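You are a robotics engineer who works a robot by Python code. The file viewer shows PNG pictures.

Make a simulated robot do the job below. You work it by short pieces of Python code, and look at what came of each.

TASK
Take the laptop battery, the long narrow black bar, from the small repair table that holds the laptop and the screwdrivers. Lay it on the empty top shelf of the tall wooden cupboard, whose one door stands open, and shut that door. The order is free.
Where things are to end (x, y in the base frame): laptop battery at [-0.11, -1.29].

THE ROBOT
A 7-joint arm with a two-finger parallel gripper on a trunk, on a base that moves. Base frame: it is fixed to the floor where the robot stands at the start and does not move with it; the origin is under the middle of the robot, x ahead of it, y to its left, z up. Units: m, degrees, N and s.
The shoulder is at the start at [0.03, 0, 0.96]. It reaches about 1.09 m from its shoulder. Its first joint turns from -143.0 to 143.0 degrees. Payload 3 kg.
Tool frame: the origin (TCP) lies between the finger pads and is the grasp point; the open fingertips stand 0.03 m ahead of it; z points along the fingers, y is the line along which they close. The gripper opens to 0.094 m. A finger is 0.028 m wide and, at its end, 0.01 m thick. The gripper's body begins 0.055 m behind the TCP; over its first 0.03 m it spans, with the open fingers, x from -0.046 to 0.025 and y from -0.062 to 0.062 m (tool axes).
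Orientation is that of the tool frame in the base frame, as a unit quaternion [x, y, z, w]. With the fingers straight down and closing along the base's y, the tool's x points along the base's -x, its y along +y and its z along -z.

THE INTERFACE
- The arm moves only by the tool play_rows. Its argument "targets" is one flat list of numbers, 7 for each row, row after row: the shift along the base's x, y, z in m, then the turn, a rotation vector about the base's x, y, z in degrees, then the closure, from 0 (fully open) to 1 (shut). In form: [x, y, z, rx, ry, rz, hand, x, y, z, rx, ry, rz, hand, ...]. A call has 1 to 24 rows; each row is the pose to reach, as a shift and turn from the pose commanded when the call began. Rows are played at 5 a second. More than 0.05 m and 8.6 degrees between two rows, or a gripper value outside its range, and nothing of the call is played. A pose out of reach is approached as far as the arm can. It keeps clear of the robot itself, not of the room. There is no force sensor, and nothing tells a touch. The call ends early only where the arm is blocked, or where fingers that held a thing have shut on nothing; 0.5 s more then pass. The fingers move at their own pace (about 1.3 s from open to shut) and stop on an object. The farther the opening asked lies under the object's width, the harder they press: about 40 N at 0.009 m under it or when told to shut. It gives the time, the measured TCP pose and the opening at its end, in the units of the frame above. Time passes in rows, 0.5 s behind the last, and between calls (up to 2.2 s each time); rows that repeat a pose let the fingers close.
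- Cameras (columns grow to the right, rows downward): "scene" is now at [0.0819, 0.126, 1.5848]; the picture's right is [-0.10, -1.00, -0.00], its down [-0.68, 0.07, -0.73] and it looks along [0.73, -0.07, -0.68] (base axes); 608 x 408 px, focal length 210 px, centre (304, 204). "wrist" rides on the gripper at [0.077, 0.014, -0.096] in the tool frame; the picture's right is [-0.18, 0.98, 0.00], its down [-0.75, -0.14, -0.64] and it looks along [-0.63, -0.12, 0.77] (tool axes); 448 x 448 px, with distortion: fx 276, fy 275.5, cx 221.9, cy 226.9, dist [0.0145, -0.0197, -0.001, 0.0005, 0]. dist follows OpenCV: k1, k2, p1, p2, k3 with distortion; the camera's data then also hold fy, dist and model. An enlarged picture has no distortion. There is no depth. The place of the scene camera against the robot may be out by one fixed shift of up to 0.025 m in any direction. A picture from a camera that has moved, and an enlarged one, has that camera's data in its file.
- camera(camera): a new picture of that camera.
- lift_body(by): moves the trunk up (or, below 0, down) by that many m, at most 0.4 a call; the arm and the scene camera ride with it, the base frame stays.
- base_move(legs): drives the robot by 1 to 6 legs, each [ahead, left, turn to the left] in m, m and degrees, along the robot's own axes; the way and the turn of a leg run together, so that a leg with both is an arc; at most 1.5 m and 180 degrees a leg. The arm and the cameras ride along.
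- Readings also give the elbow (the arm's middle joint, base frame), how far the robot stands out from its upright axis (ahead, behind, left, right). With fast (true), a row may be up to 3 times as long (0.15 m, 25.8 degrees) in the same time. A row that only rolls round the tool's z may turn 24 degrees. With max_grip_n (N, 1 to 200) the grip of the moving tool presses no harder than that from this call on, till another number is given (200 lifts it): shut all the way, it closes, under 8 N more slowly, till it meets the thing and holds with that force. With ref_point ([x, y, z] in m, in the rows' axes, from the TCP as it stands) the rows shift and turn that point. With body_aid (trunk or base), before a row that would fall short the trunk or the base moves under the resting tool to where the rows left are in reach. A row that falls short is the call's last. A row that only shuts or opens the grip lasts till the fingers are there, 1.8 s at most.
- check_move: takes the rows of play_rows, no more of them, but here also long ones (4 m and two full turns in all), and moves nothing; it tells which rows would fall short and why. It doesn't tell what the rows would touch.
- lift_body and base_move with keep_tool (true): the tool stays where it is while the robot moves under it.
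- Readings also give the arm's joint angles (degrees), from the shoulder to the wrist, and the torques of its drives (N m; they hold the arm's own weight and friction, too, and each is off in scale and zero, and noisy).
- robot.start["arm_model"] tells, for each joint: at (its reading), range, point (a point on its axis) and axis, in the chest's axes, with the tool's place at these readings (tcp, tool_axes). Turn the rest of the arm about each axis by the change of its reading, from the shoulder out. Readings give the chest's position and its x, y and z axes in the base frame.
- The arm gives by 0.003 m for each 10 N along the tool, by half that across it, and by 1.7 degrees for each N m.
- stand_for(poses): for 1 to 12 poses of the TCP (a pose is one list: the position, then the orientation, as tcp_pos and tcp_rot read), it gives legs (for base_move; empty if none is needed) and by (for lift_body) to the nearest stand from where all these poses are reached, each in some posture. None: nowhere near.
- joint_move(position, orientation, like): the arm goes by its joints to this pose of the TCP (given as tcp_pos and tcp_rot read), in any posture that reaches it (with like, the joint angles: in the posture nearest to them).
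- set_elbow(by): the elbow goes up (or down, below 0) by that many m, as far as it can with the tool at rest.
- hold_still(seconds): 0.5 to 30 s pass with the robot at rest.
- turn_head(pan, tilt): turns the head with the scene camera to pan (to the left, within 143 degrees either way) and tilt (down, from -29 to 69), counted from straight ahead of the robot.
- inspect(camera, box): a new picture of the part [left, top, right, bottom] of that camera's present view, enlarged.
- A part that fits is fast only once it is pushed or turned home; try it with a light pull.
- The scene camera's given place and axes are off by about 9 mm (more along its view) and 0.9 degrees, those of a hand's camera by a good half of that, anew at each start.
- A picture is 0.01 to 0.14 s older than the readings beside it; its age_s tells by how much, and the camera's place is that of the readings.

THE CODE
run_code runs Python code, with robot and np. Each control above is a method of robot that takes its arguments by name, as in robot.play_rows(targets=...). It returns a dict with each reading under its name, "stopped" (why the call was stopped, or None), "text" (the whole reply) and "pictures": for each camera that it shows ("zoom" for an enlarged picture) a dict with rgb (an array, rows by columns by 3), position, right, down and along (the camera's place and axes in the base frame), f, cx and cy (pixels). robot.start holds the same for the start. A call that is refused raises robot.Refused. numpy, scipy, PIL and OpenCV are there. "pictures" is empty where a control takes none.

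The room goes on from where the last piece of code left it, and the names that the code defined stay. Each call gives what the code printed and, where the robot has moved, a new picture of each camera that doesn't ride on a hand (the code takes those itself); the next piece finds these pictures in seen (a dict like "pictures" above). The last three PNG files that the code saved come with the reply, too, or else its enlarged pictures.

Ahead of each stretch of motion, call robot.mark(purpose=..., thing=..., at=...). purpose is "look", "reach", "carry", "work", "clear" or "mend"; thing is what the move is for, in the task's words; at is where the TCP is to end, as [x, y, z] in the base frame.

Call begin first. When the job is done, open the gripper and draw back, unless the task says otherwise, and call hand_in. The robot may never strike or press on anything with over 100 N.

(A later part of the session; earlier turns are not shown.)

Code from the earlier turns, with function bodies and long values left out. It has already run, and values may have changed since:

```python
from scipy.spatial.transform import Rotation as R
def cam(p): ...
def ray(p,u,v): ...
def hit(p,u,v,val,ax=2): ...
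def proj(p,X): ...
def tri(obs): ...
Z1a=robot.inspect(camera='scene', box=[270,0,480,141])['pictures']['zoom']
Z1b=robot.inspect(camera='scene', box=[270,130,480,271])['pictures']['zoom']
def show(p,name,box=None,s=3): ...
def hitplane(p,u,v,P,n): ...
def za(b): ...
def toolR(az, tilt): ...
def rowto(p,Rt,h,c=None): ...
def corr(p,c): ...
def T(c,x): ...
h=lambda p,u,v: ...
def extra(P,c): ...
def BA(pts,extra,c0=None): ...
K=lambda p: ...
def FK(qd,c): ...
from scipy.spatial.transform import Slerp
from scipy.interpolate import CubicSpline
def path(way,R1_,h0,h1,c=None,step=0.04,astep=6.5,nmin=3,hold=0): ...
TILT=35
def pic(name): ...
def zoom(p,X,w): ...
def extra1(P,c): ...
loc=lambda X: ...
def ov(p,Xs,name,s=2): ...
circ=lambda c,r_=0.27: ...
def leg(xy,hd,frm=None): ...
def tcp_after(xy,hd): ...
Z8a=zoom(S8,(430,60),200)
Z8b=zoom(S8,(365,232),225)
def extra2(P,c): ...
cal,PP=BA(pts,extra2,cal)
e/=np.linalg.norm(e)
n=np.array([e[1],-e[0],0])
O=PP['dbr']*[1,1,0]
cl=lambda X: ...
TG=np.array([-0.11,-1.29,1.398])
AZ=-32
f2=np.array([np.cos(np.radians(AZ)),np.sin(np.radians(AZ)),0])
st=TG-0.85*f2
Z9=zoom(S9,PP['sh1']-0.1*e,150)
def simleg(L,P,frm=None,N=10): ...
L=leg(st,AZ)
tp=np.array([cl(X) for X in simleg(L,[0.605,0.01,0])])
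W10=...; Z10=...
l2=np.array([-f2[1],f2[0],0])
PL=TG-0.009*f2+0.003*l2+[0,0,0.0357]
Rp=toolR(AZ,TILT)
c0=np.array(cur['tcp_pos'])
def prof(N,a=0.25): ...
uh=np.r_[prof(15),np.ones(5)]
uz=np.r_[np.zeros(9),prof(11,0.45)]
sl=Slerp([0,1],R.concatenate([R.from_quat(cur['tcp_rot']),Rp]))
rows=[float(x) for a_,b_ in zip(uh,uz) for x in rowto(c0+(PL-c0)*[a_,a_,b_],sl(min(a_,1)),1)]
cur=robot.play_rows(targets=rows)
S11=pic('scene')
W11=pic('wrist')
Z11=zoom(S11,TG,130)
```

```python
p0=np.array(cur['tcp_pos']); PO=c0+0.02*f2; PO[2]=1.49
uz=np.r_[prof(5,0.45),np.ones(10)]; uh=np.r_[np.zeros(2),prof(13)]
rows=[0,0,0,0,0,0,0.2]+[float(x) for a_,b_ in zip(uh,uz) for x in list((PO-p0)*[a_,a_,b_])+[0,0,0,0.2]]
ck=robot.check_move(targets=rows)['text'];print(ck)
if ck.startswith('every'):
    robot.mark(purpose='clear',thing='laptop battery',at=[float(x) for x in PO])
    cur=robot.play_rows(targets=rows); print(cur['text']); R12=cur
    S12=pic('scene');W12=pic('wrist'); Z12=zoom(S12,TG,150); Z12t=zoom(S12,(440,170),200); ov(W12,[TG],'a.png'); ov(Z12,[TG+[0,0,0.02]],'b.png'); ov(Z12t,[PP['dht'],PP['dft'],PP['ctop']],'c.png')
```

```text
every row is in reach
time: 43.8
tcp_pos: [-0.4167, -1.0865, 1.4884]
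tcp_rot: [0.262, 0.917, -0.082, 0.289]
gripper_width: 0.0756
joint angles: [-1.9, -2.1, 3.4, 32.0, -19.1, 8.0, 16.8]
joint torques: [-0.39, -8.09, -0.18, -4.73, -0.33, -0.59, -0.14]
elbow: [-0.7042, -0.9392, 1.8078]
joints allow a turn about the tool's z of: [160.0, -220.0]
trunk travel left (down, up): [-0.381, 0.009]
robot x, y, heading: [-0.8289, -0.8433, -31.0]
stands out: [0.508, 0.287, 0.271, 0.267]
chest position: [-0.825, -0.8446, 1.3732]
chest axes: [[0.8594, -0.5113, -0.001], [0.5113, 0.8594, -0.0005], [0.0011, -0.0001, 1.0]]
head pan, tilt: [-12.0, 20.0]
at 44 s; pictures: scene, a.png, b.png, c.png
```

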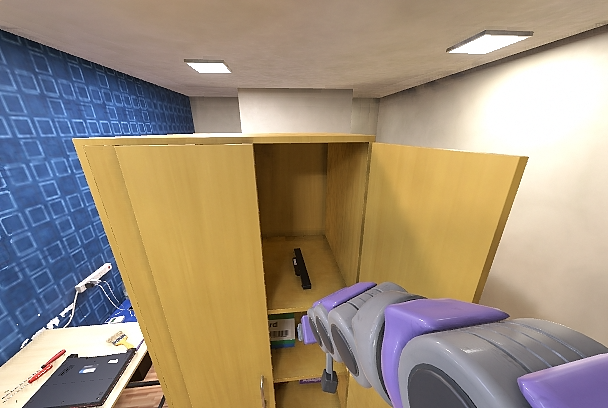

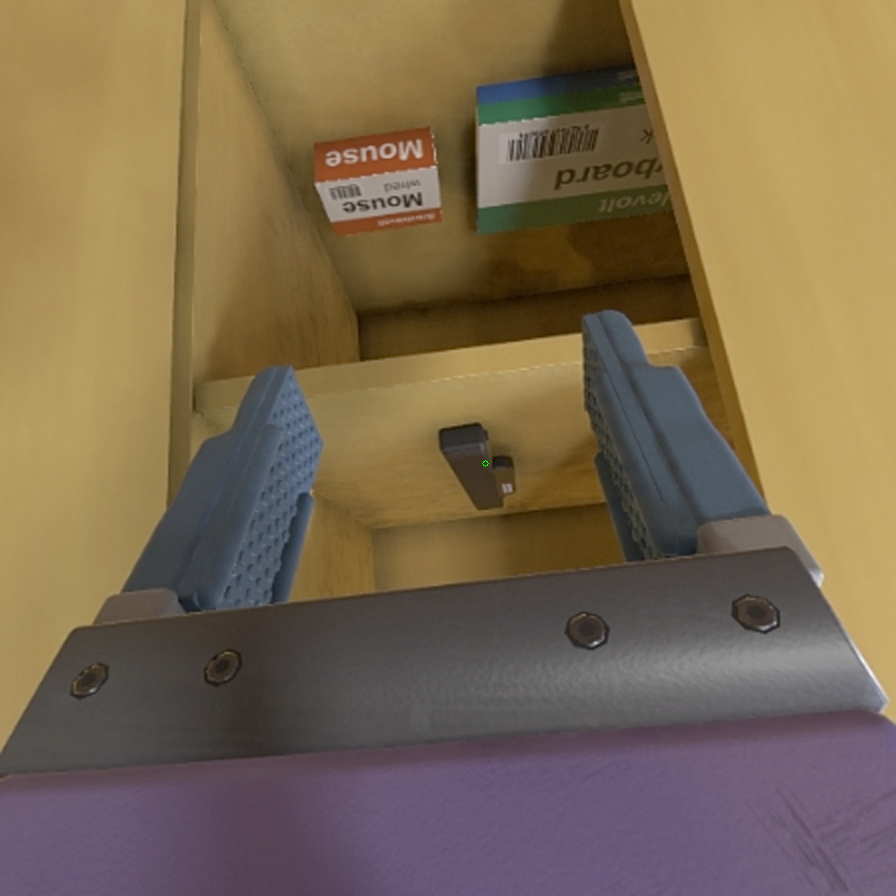

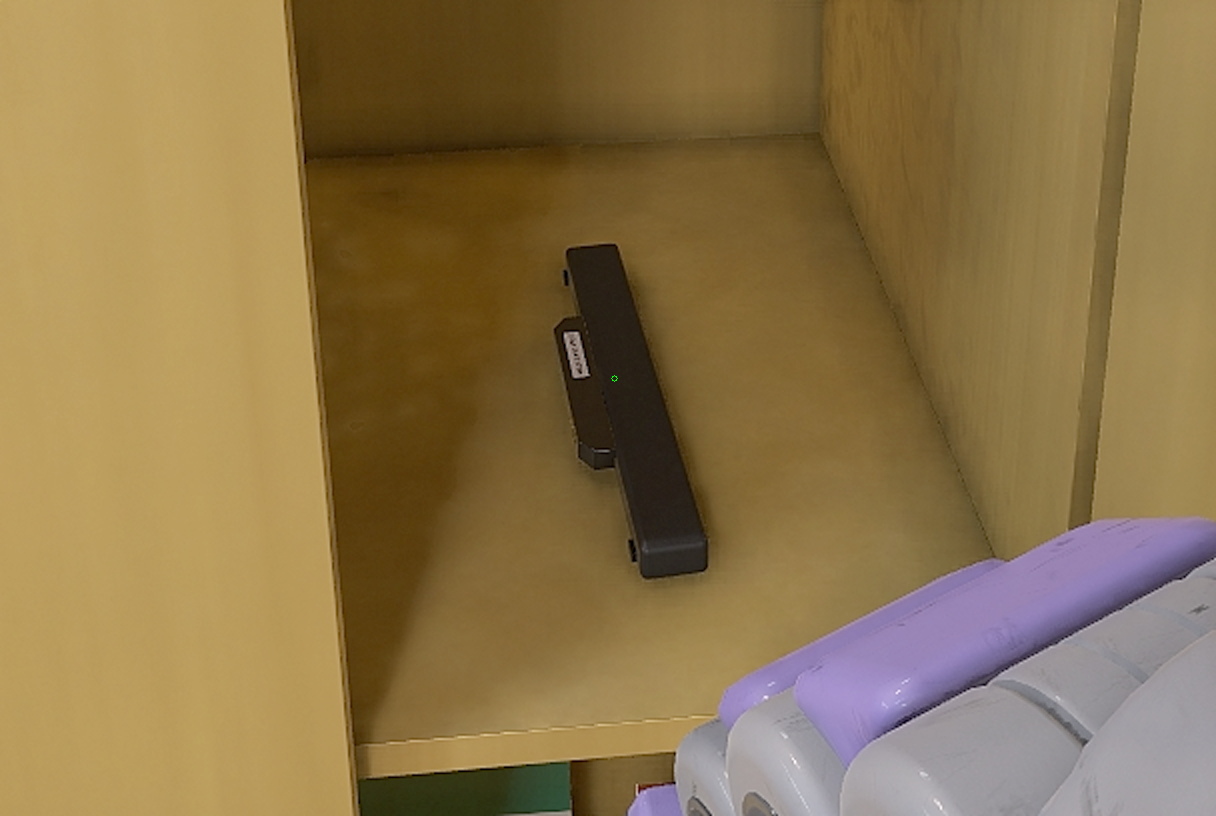

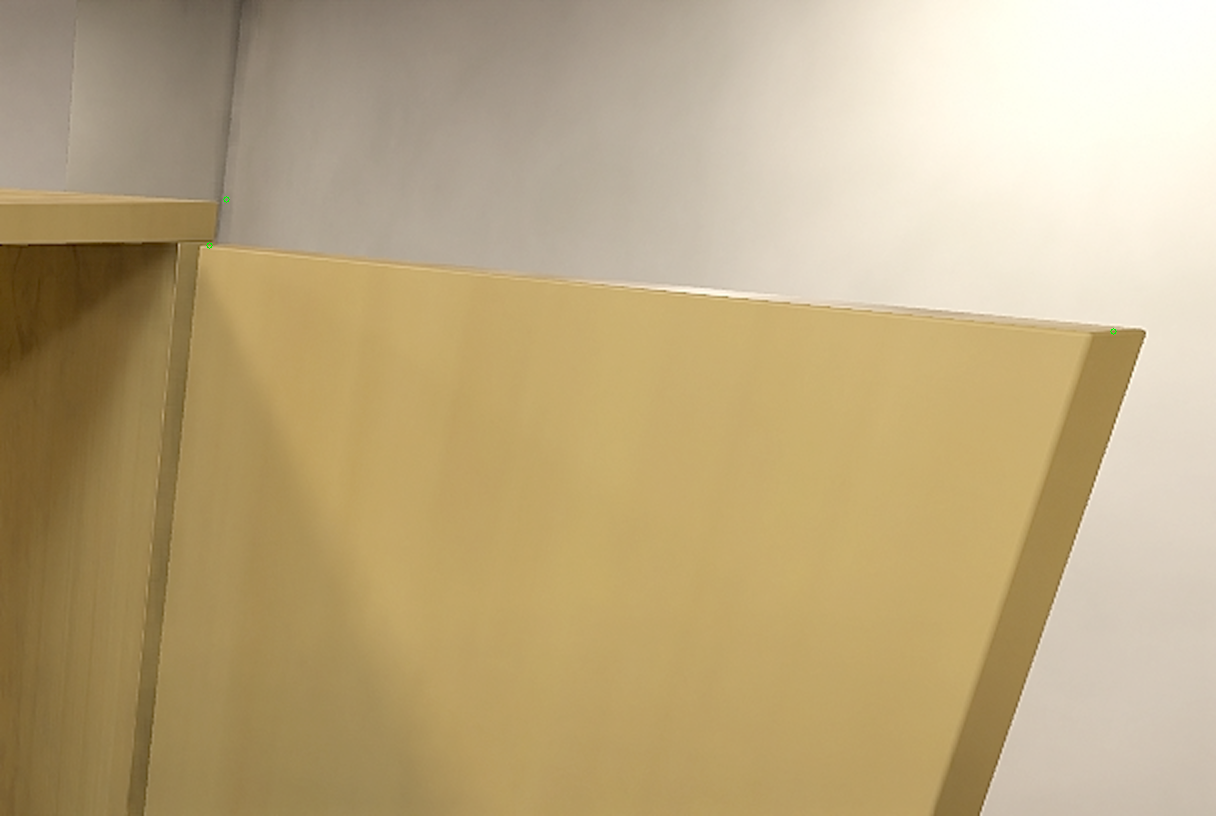

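```python
print('battery',np.mean([hit(K(Z12),u/2,v/2,1.419) for u,v in [(566,249),(618,243),(708,537),(640,543)]],0))
for o in ([h(Z12t,1090,334),h(Z8a,1150,22),h(Z1a,1068,152)],[h(Z12t,1145,330),h(Z8a,1166,33)],[h(Z12t,1090,334),h(Z8a,1150,22)],[h(Z12t,200,247),h(Z8a,522,269),h(Z1a,649,212)],[h(Z12t,218,203),h(Z8a,519,253),h(Z1a,631,197)]):
    X,rs=tri([(K(p),u,v) for p,u,v in o]);print(cl(X),np.round(rs,4))
wu=lambda w,u,z=0:O+w*e+u*n+[0,0,z]
st2=wu(0.35,0.855); L=leg(st2,-20); print(st2,L)
edge=np.array([0.338,0.30])
for P in ([0.51,-0.05,0],[0.49,-0.065,0],[0.42,-0.08,0]):
    print(min(np.linalg.norm(cl(X)[:2]-edge) for X in simleg(L,P,N=40)))
robot.mark(purpose='reach',thing='open door of the cupboard',at=tcp_after(st2,-20))
cur=robot.base_move(legs=[L]); print(cur['text']); R13=cur; print(cl(cur['tcp_pos']))
```

```text
battery [-0.1122 -1.2968  1.419 ]
[0.3371 0.2998 1.9206] [0.0014 0.0015 0.0002]
[0.3533 0.2962 1.9205] [0.0015 0.0015]
[0.3365 0.3003 1.9206] [0.0014 0.0014]
[0.2859 0.0074 1.92  ] [0.0013 0.0015 0.0006]
[ 0.3012 -0.0153  1.9365] [0.0009 0.0014 0.0006]
[-1.1172 -0.8388  0.    ] [-0.2625795929992075, -0.120207064085651, 11.0]
0.09465413487492312
0.08168754445851176
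0.0759446905236889
time: 46.2
tcp_pos: [-0.6584, -1.0066, 1.4883]
tcp_rot: [0.178, 0.937, -0.056, 0.294]
gripper_width: 0.0756
joint angles: [-1.9, -2.0, 3.4, 32.0, -19.1, 8.0, 16.7]
joint torques: [-0.61, -7.9, -0.39, -4.88, -0.23, -0.62, -0.12]
elbow: [-0.9648, -0.9115, 1.808]
trunk travel left (down, up): [-0.381, 0.009]
robot x, y, heading: [-1.1083, -0.8403, -20.5]
stands out: [0.508, 0.298, 0.271, 0.271]
chest position: [-1.1048, -0.8405, 1.3736]
chest axes: [[0.9373, -0.3486, -0.0013], [0.3486, 0.9373, -0.0007], [0.0014, 0.0002, 1.0]]
head pan, tilt: [-12.0, 20.0]
[0.2149 0.3855 1.4883]
at 46 s; pictures: scene
```

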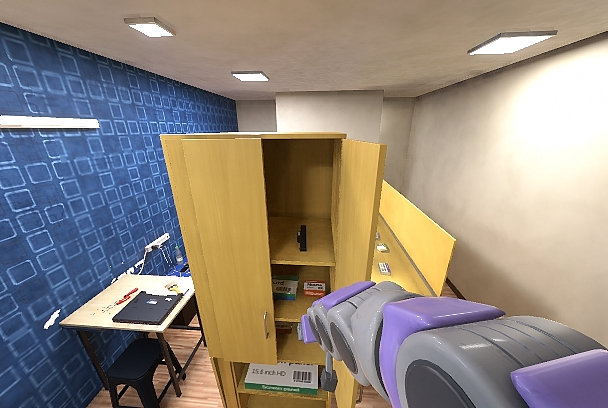

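```python
S13=pic('scene');W13=pic('wrist')
Hh=np.array([0.302,0.003]); TH0=99.8; AZI=np.degrees(np.arctan2(-n[1],-n[0])); print(AZI)
dd=lambda th:np.array([-np.cos(np.radians(th)),np.sin(np.radians(th))]); mm=lambda th:np.array([np.sin(np.radians(th)),np.cos(np.radians(th))])
ov(W13,[wu(*(Hh+0.2985*dd(TH0)-k*0.0165*mm(TH0)),zz) for zz in np.linspace(1.2,1.5,7) for k in (0,1)]+[wu(0,0,zz) for zz in np.linspace(1.0,1.5,7)],'a.png')
Ft=np.array([-0.013,0,0.03]); ZD=1.47; RD=0.24
def pushpose(th,gap=0):
    a=10+(65-10)*th/TH0; psi=np.radians(th-a)
    Rt=toolR(AZI+a,60); F=wu(*(Hh+RD*dd(th)+(gap+0.008*abs(np.sin(psi)))*mm(th)),ZD)
    return F-Rt.apply(Ft),Rt
F0=cl(T(cur,Ft)); Pe,Re=pushpose(TH0,0.018); Fe=cl(Pe+Re.apply(Ft)); print(F0,Fe)
Wp=np.array([F0,[0.32,0.36,ZD],[0.39,0.32,ZD],[0.398,0.265,ZD],Fe]); s_=np.r_[0,np.cumsum(np.linalg.norm(np.diff(Wp,axis=0),axis=1))]
sp=CubicSpline(s_/s_[-1],Wp,bc_type='natural'); sl=Slerp([0,1],R.concatenate([R.from_quat(cur['tcp_rot']),Re]))
appr=[(wu(*sp(u))-sl(min(u,1)).apply(Ft),sl(min(u,1))) for u in prof(12,0.2)]
body=np.array([[x,y,z] for x in (-.046,.025) for y in np.linspace(-.062,.062,7) for z in (-.055,-.085,-.12)]+[[x,y,z] for x in (.05,.105) for y in (-.015,.045) for z in (-.075,-.125)]+[[.07*np.cos(a),.07*np.sin(a),z] for a in np.linspace(0,6.28,12) for z in (-.13,-.19)])
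def dclear(P,th):
    q=np.array([cl(x)[:2] for x in P])-Hh; a=q@dd(th); b=q@mm(th)
    return np.min(np.hypot(np.maximum(0,np.maximum(-a,a-.299)),np.maximum(0,np.maximum(b,-.0165-b))))
hs=np.clip(0.2+0.8*np.arange(1,13)/7,0,1)
for (p,Rt),hh in zip(appr,hs):
    wf=0.047*(1-max(hh-0.25,0.2))+.01 if hh<1 else 0.01
    print(cl(p),round(dclear(p+Rt.apply(body),TH0),3),round(dclear(p+Rt.apply([[x,y,z] for x in(-.014,.014) for y in (-wf,wf) for z in (.03,0,-.03)]),TH0),3))
ths=104+(0.3-104)*np.r_[prof(23,0.3)]
push=[pushpose(t) for t in ths]; print(np.round(ths,1)); print([round(dclear(p+Rt.apply(body),t),3) for (p,Rt),t in zip(push,ths)])
rowsA=[float(x) for (p,Rt),hh in zip(appr,hs) for x in rowto(p,Rt,hh)]
print(robot.check_move(targets=rowsA+[float(x) for p,Rt in push[::2] for x in rowto(p,Rt,1)])['text'])
```

```text
-36.1474425414017
[0.2079 0.3586 1.4711] [0.3651 0.2357 1.47  ]
[0.2218 0.3862 1.488 ] 0.085 0.089
[0.2426 0.3882 1.487 ] 0.073 0.074
[0.2747 0.3899 1.4854] 0.063 0.057
[0.308  0.389  1.4837] 0.063 0.045
[0.3413 0.384  1.4821] 0.071 0.042
[0.3739 0.3732 1.4807] 0.081 0.04
[0.402  0.3546 1.4792] 0.088 0.043
[0.4216 0.3262 1.4778] 0.087 0.04
[0.4275 0.2928 1.4763] 0.078 0.044
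[0.4152 0.2667 1.4749] 0.061 0.035
[0.4001 0.2535 1.474 ] 0.047 0.021
[0.3945 0.2494 1.4737] 0.042 0.016
[103.5 102.1  99.8  96.5  92.3  87.2  81.1  74.7  68.3  61.8  55.4  48.9
  42.5  36.   29.6  23.2  17.1  12.    7.8   4.5   2.2   0.8   0.3]
[np.float64(0.027), np.float64(0.028), np.float64(0.029), np.float64(0.03), np.float64(0.031), np.float64(0.033), np.float64(0.035), np.float64(0.037), np.float64(0.039), np.float64(0.042), np.float64(0.044), np.float64(0.047), np.float64(0.049), np.float64(0.052), np.float64(0.054), np.float64(0.057), np.float64(0.055), np.float64(0.053), np.float64(0.051), np.float64(0.049), np.float64(0.048), np.float64(0.047), np.float64(0.047)]
every row is in reach
at 46 s; pictures: scene, a.png
```

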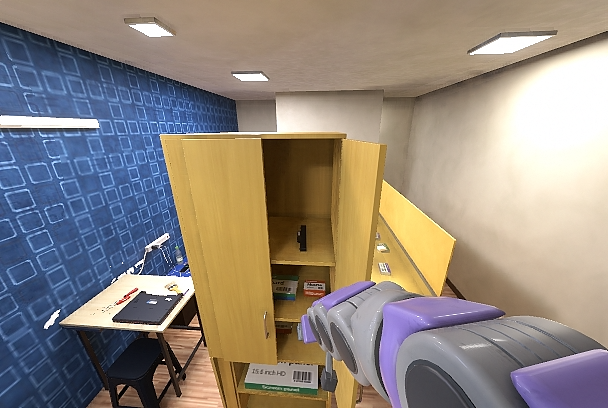

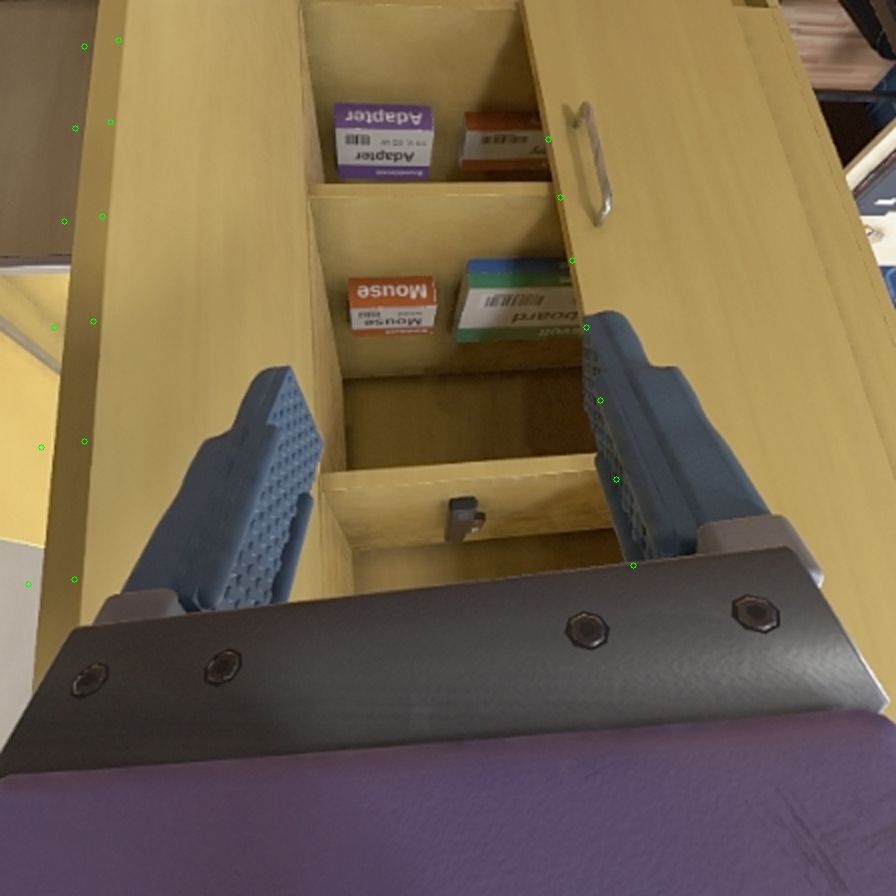

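```python
robot.mark(purpose='reach',thing='open door of the cupboard',at=[float(x) for x in Pe])
cur=robot.play_rows(targets=rowsA); print(cur['text']); R14=cur; print(cl(T(cur,Ft)))
S14=pic('scene');W14=pic('wrist')
ov(W14,[wu(*(Hh+0.2985*dd(TH0)-k*0.0165*mm(TH0)),zz) for zz in np.linspace(1.2,1.5,7) for k in (0,1)]+[wu(*Hh,zz) for zz in np.linspace(1.0,1.5,7)],'a.png')
rowsP=[float(x) for p,Rt in push for x in rowto(p,Rt,1)]
print(robot.check_move(targets=rowsP)['text'])
```

```text
time: 49.7
tcp_pos: [-0.6538, -1.233, 1.4727]
tcp_rot: [-0.217, 0.839, 0.125, 0.483]
gripper_width: 0.0
joint angles: [6.2, 8.9, 32.9, 15.4, 5.0, 25.5, -97.3]
joint torques: [-0.74, -11.19, -7.53, -2.42, 1.76, 0.08, -0.09]
elbow: [-0.9926, -1.179, 1.6623]
joints allow a turn about the tool's z of: [290.0, -70.0]
trunk travel left (down, up): [-0.381, 0.009]
robot x, y, heading: [-1.1083, -0.8402, -20.5]
stands out: [0.589, 0.298, 0.271, 0.422]
chest position: [-1.1057, -0.8437, 1.3753]
chest axes: [[0.9373, -0.3486, -0.0018], [0.3486, 0.9373, 0.0015], [0.0011, -0.002, 1.0]]
head pan, tilt: [-12.0, 20.0]
[0.3655 0.2346 1.4689]
every row is in reach
at 50 s; pictures: scene, a.png
```

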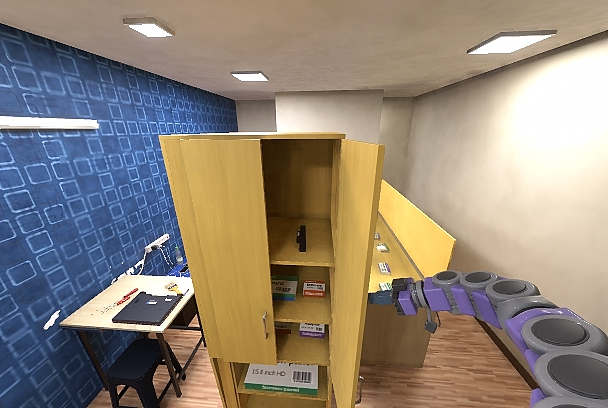

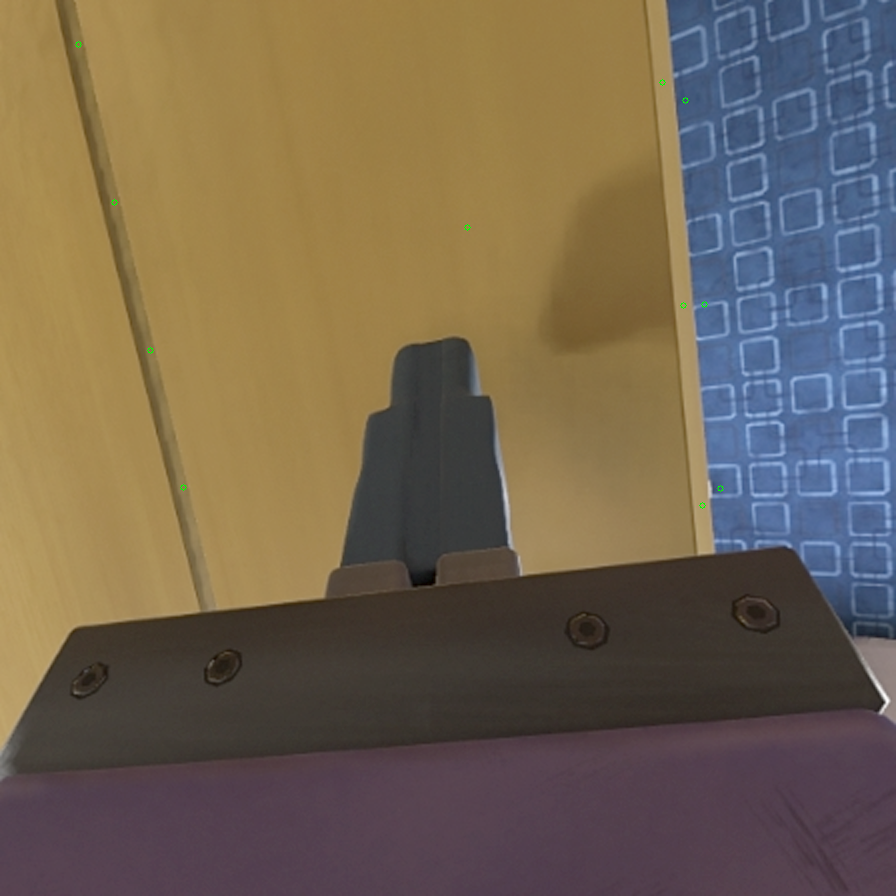

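```python
ths=104+(-0.7-104)*prof(24,0.33); push=[pushpose(t) for t in ths]
rowsP=[float(x) for p,Rt in push for x in rowto(p,Rt,1)]
ck=robot.check_move(targets=rowsP)['text'];print(ck)
if ck.startswith('every'):
    robot.mark(purpose='work',thing='open door of the cupboard',at=[float(x) for x in push[-1][0]])
    cur=robot.play_rows(targets=rowsP); print(cur['text']); R15=cur; print(cl(T(cur,Ft)))
    S15=pic('scene');W15=pic('wrist'); Z15=zoom(S15,wu(0.1,0,1.92),150); Z15b=zoom(S15,wu(0.0,0,0.85),100)
    ov(W15,[],'a.png');ov(Z15,[],'b.png');ov(Z15b,[],'c.png')
```

```text
every row is in reach
time: 55.8
tcp_pos: [-0.2879, -1.0924, 1.4745]
tcp_rot: [0.198, 0.843, -0.116, 0.487]
gripper_width: 0.0
joint angles: [28.7, 17.0, -24.8, 9.1, -2.7, 8.9, 36.8]
joint torques: [1.24, -14.78, 8.73, -4.34, -0.69, -0.23, -0.12]
elbow: [-0.6896, -0.9526, 1.6338]
joints allow a turn about the tool's z of: [130.0, -210.0]
trunk travel left (down, up): [-0.381, 0.009]
robot x, y, heading: [-1.1083, -0.8402, -20.5]
stands out: [0.889, 0.297, 0.271, 0.271]
chest position: [-1.1026, -0.84, 1.374]
chest axes: [[0.9373, -0.3486, -0.0028], [0.3486, 0.9373, -0.001], [0.003, 0.0, 1.0]]
head pan, tilt: [-12.0, 20.0]
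[0.0602 0.0037 1.4708]
at 56 s; pictures: scene, a.png, b.png, c.png
```

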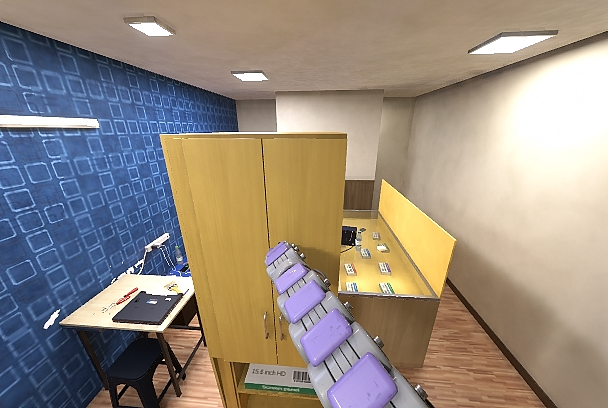

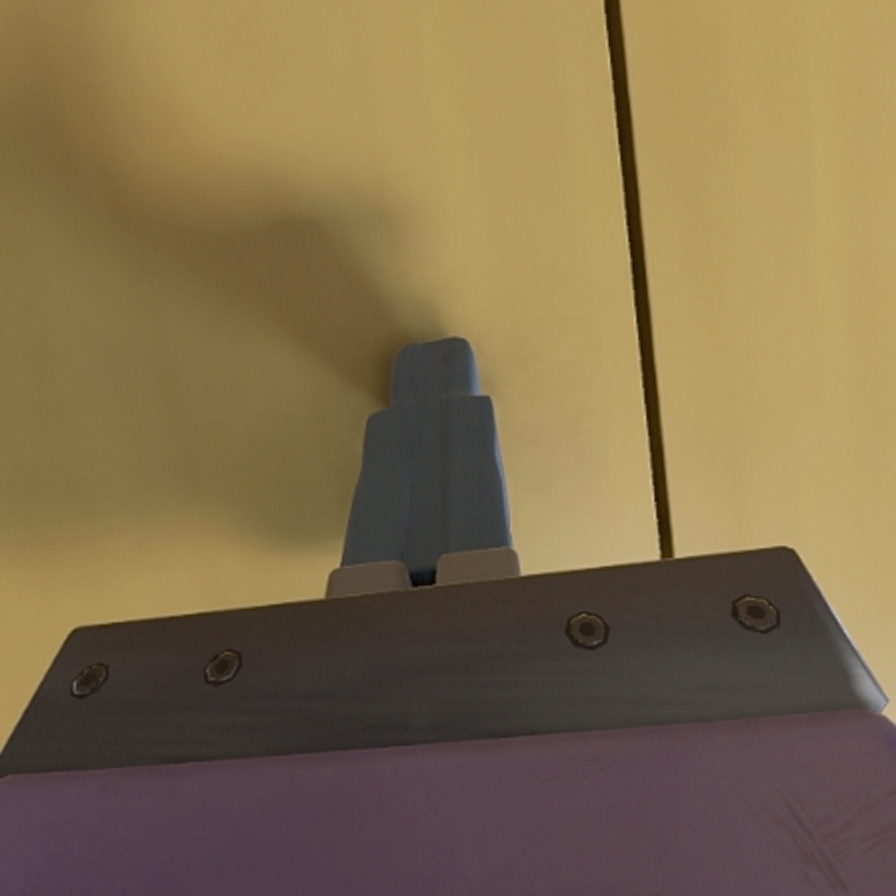

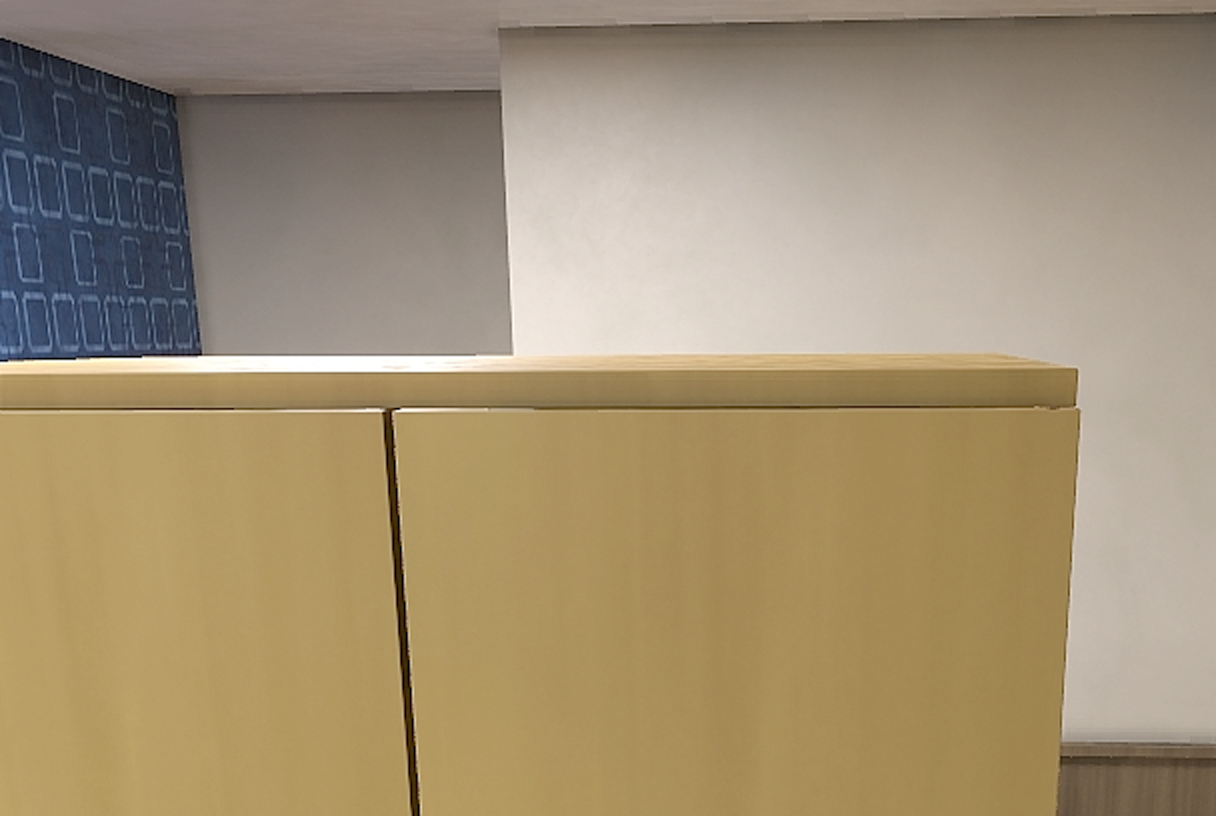

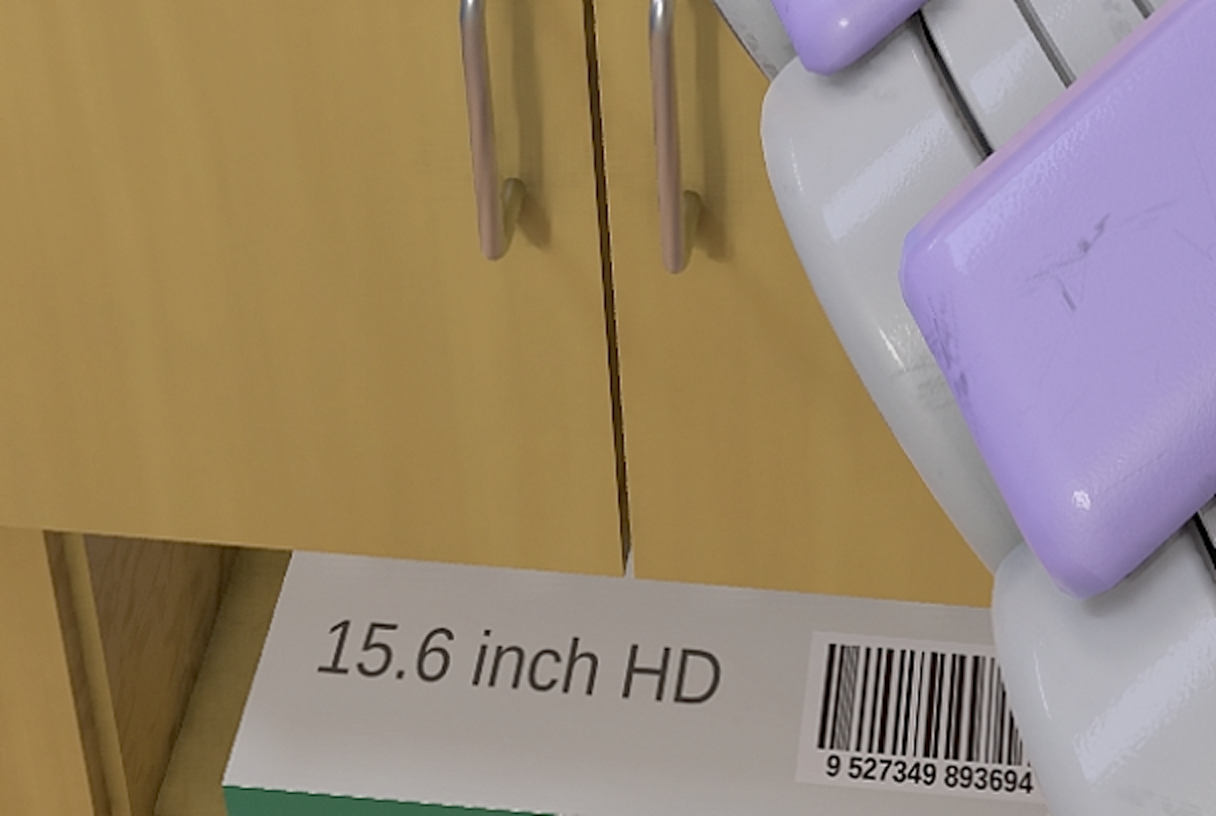

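```python
D=0.22*n+0.06*e; us=prof(8,0.3); hs=[1,1,.85,.65,.45,.25,.1,0]
rows=[float(x) for u,hh in zip(us,hs) for x in list(D*u)+[0,0,0,hh]]
robot.mark(purpose='clear',thing='door of the cupboard',at=[float(x) for x in np.array(cur['tcp_pos'])+D])
cur=robot.play_rows(targets=rows); print(cur['text'])
S16=pic('scene'); Z16=zoom(S16,wu(0.0,0,0.85),110); Z16t=zoom(S16,[0.7,-0.35,0.7],190)
ov(Z16,[],'a.png');ov(Z16t,[PP[k] for k in ('s1','s2','s3','sc1','sc2','sc3','sc4','tip1','tip2')],'b.png')
```

```text
time: 58.0
tcp_pos: [-0.4997, -1.0126, 1.4722]
tcp_rot: [0.199, 0.842, -0.115, 0.488]
gripper_width: 0.0941
joint angles: [-7.0, 4.6, -10.2, 31.1, 18.8, -5.3, 8.1]
joint torques: [0.02, -12.07, 1.4, -4.43, 0.0, -1.21, -0.1]
elbow: [-0.8253, -0.8429, 1.7435]
joints allow a turn about the tool's z of: [260.0, -280.0]
trunk travel left (down, up): [-0.381, 0.009]
robot x, y, heading: [-1.1084, -0.8402, -20.5]
stands out: [0.669, 0.297, 0.271, 0.271]
chest position: [-1.1044, -0.84, 1.3761]
chest axes: [[0.9373, -0.3486, -0.0019], [0.3486, 0.9373, -0.0012], [0.0022, 0.0005, 1.0]]
head pan, tilt: [-12.0, 20.0]
at 58 s; pictures: scene, a.png, b.png
```

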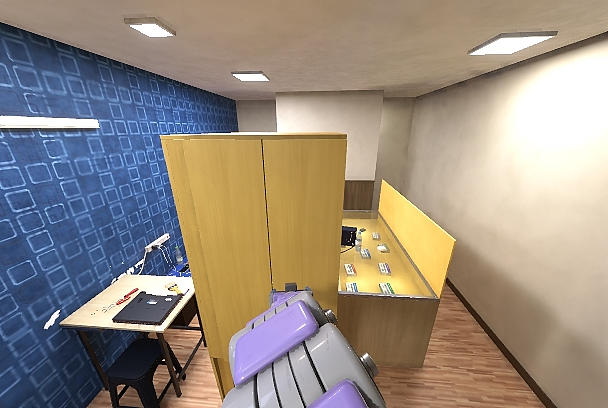

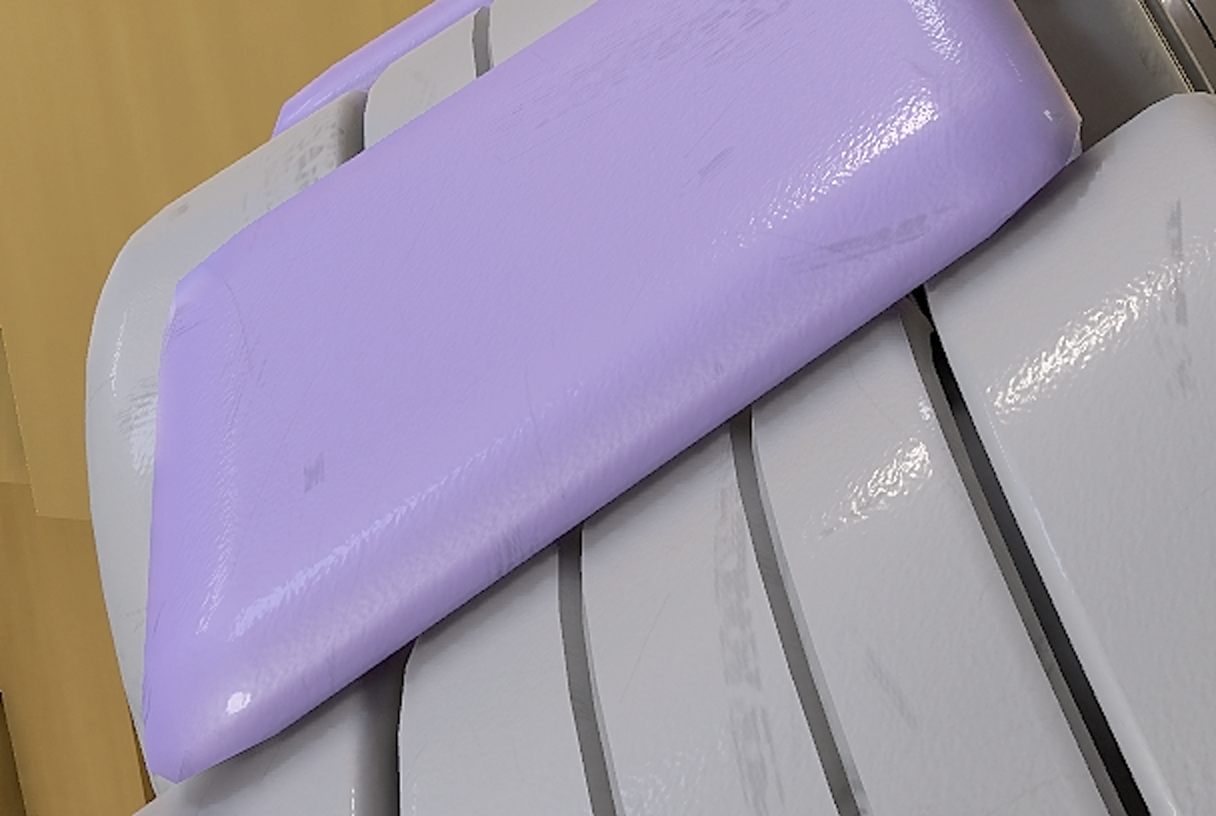

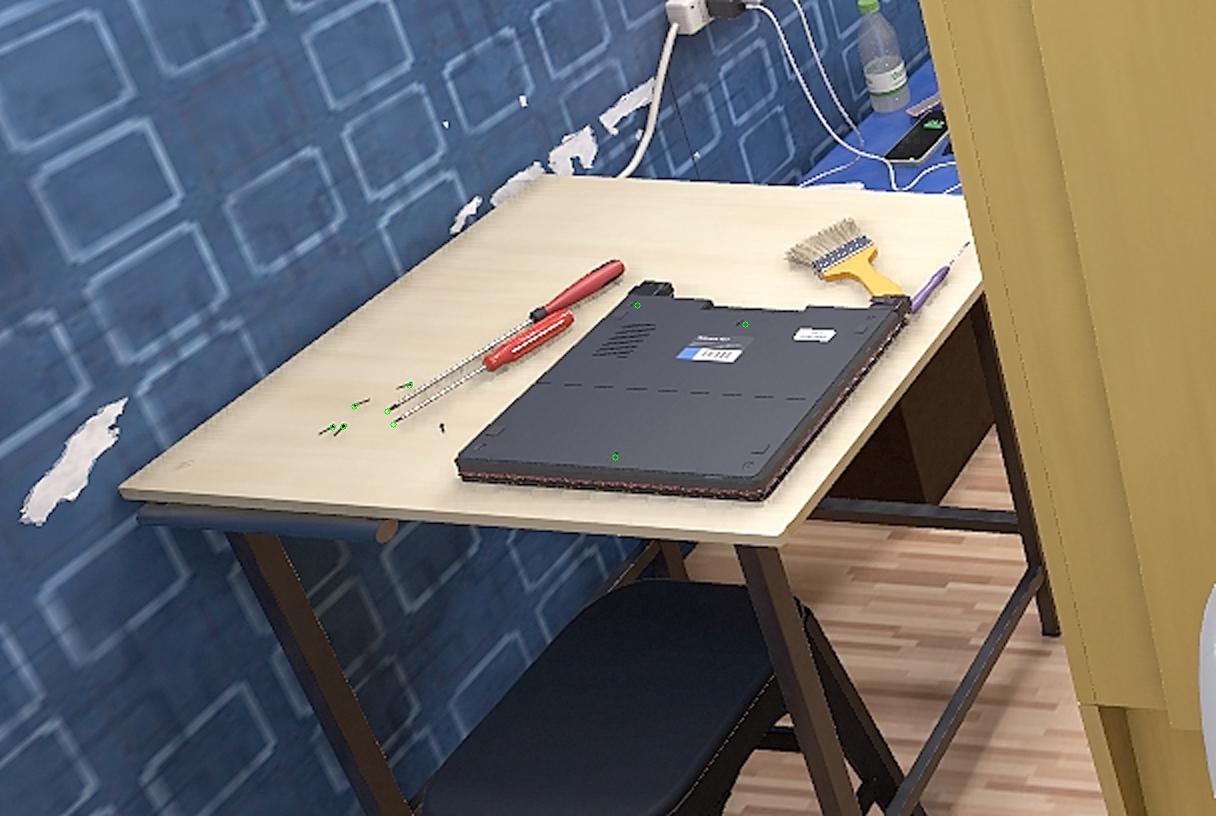

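```python
Z17=zoom(S15,wu(0.1,0,1.92),150); W17=pic('wrist'); ov(Z17,[],'a.png'); ov(W17,[],'b.png')
```

```text
at 58 s; pictures: a.png, b.png
```

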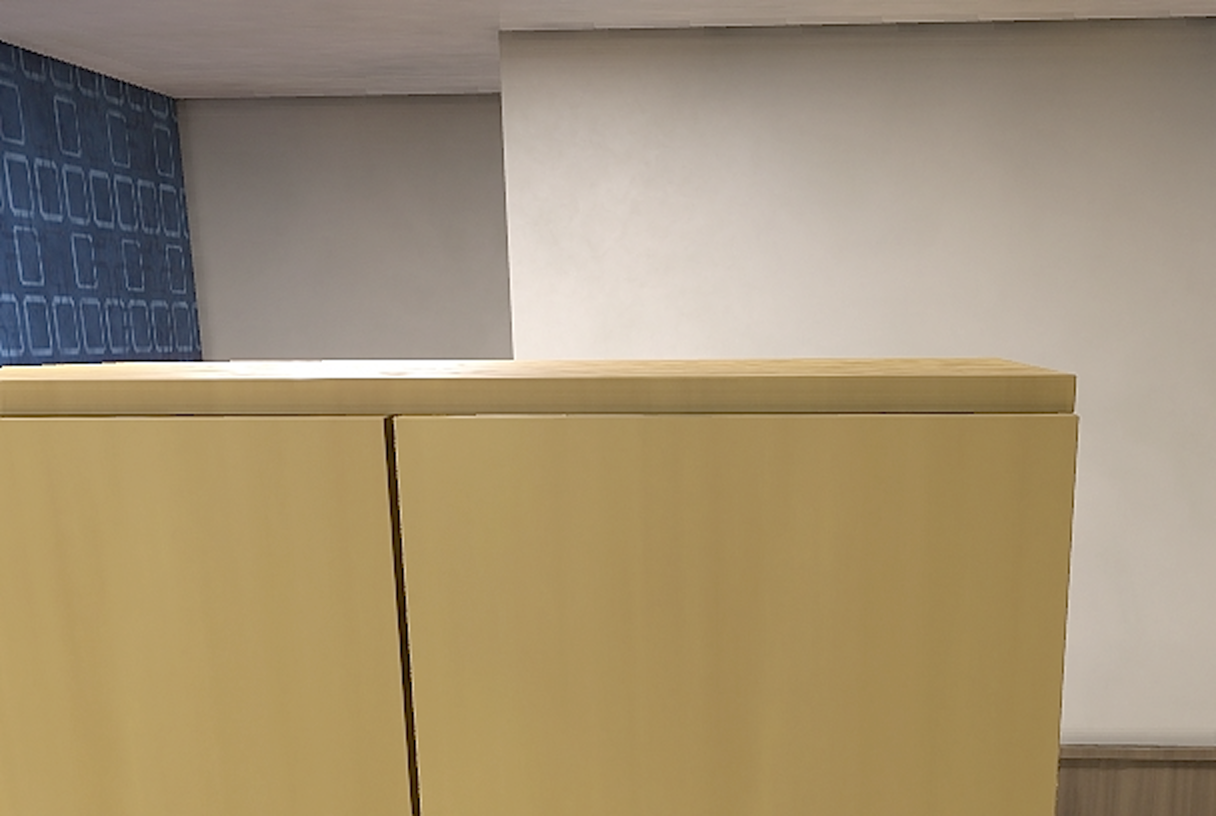

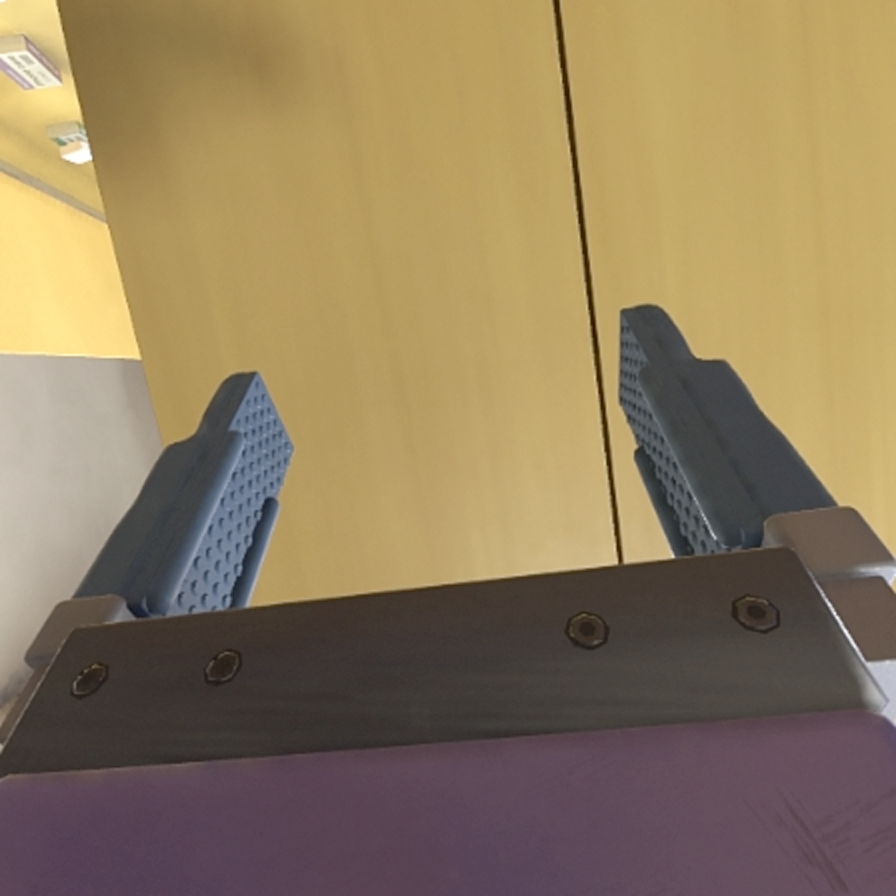

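Request:
hand_in()

```text
Handed in.
```

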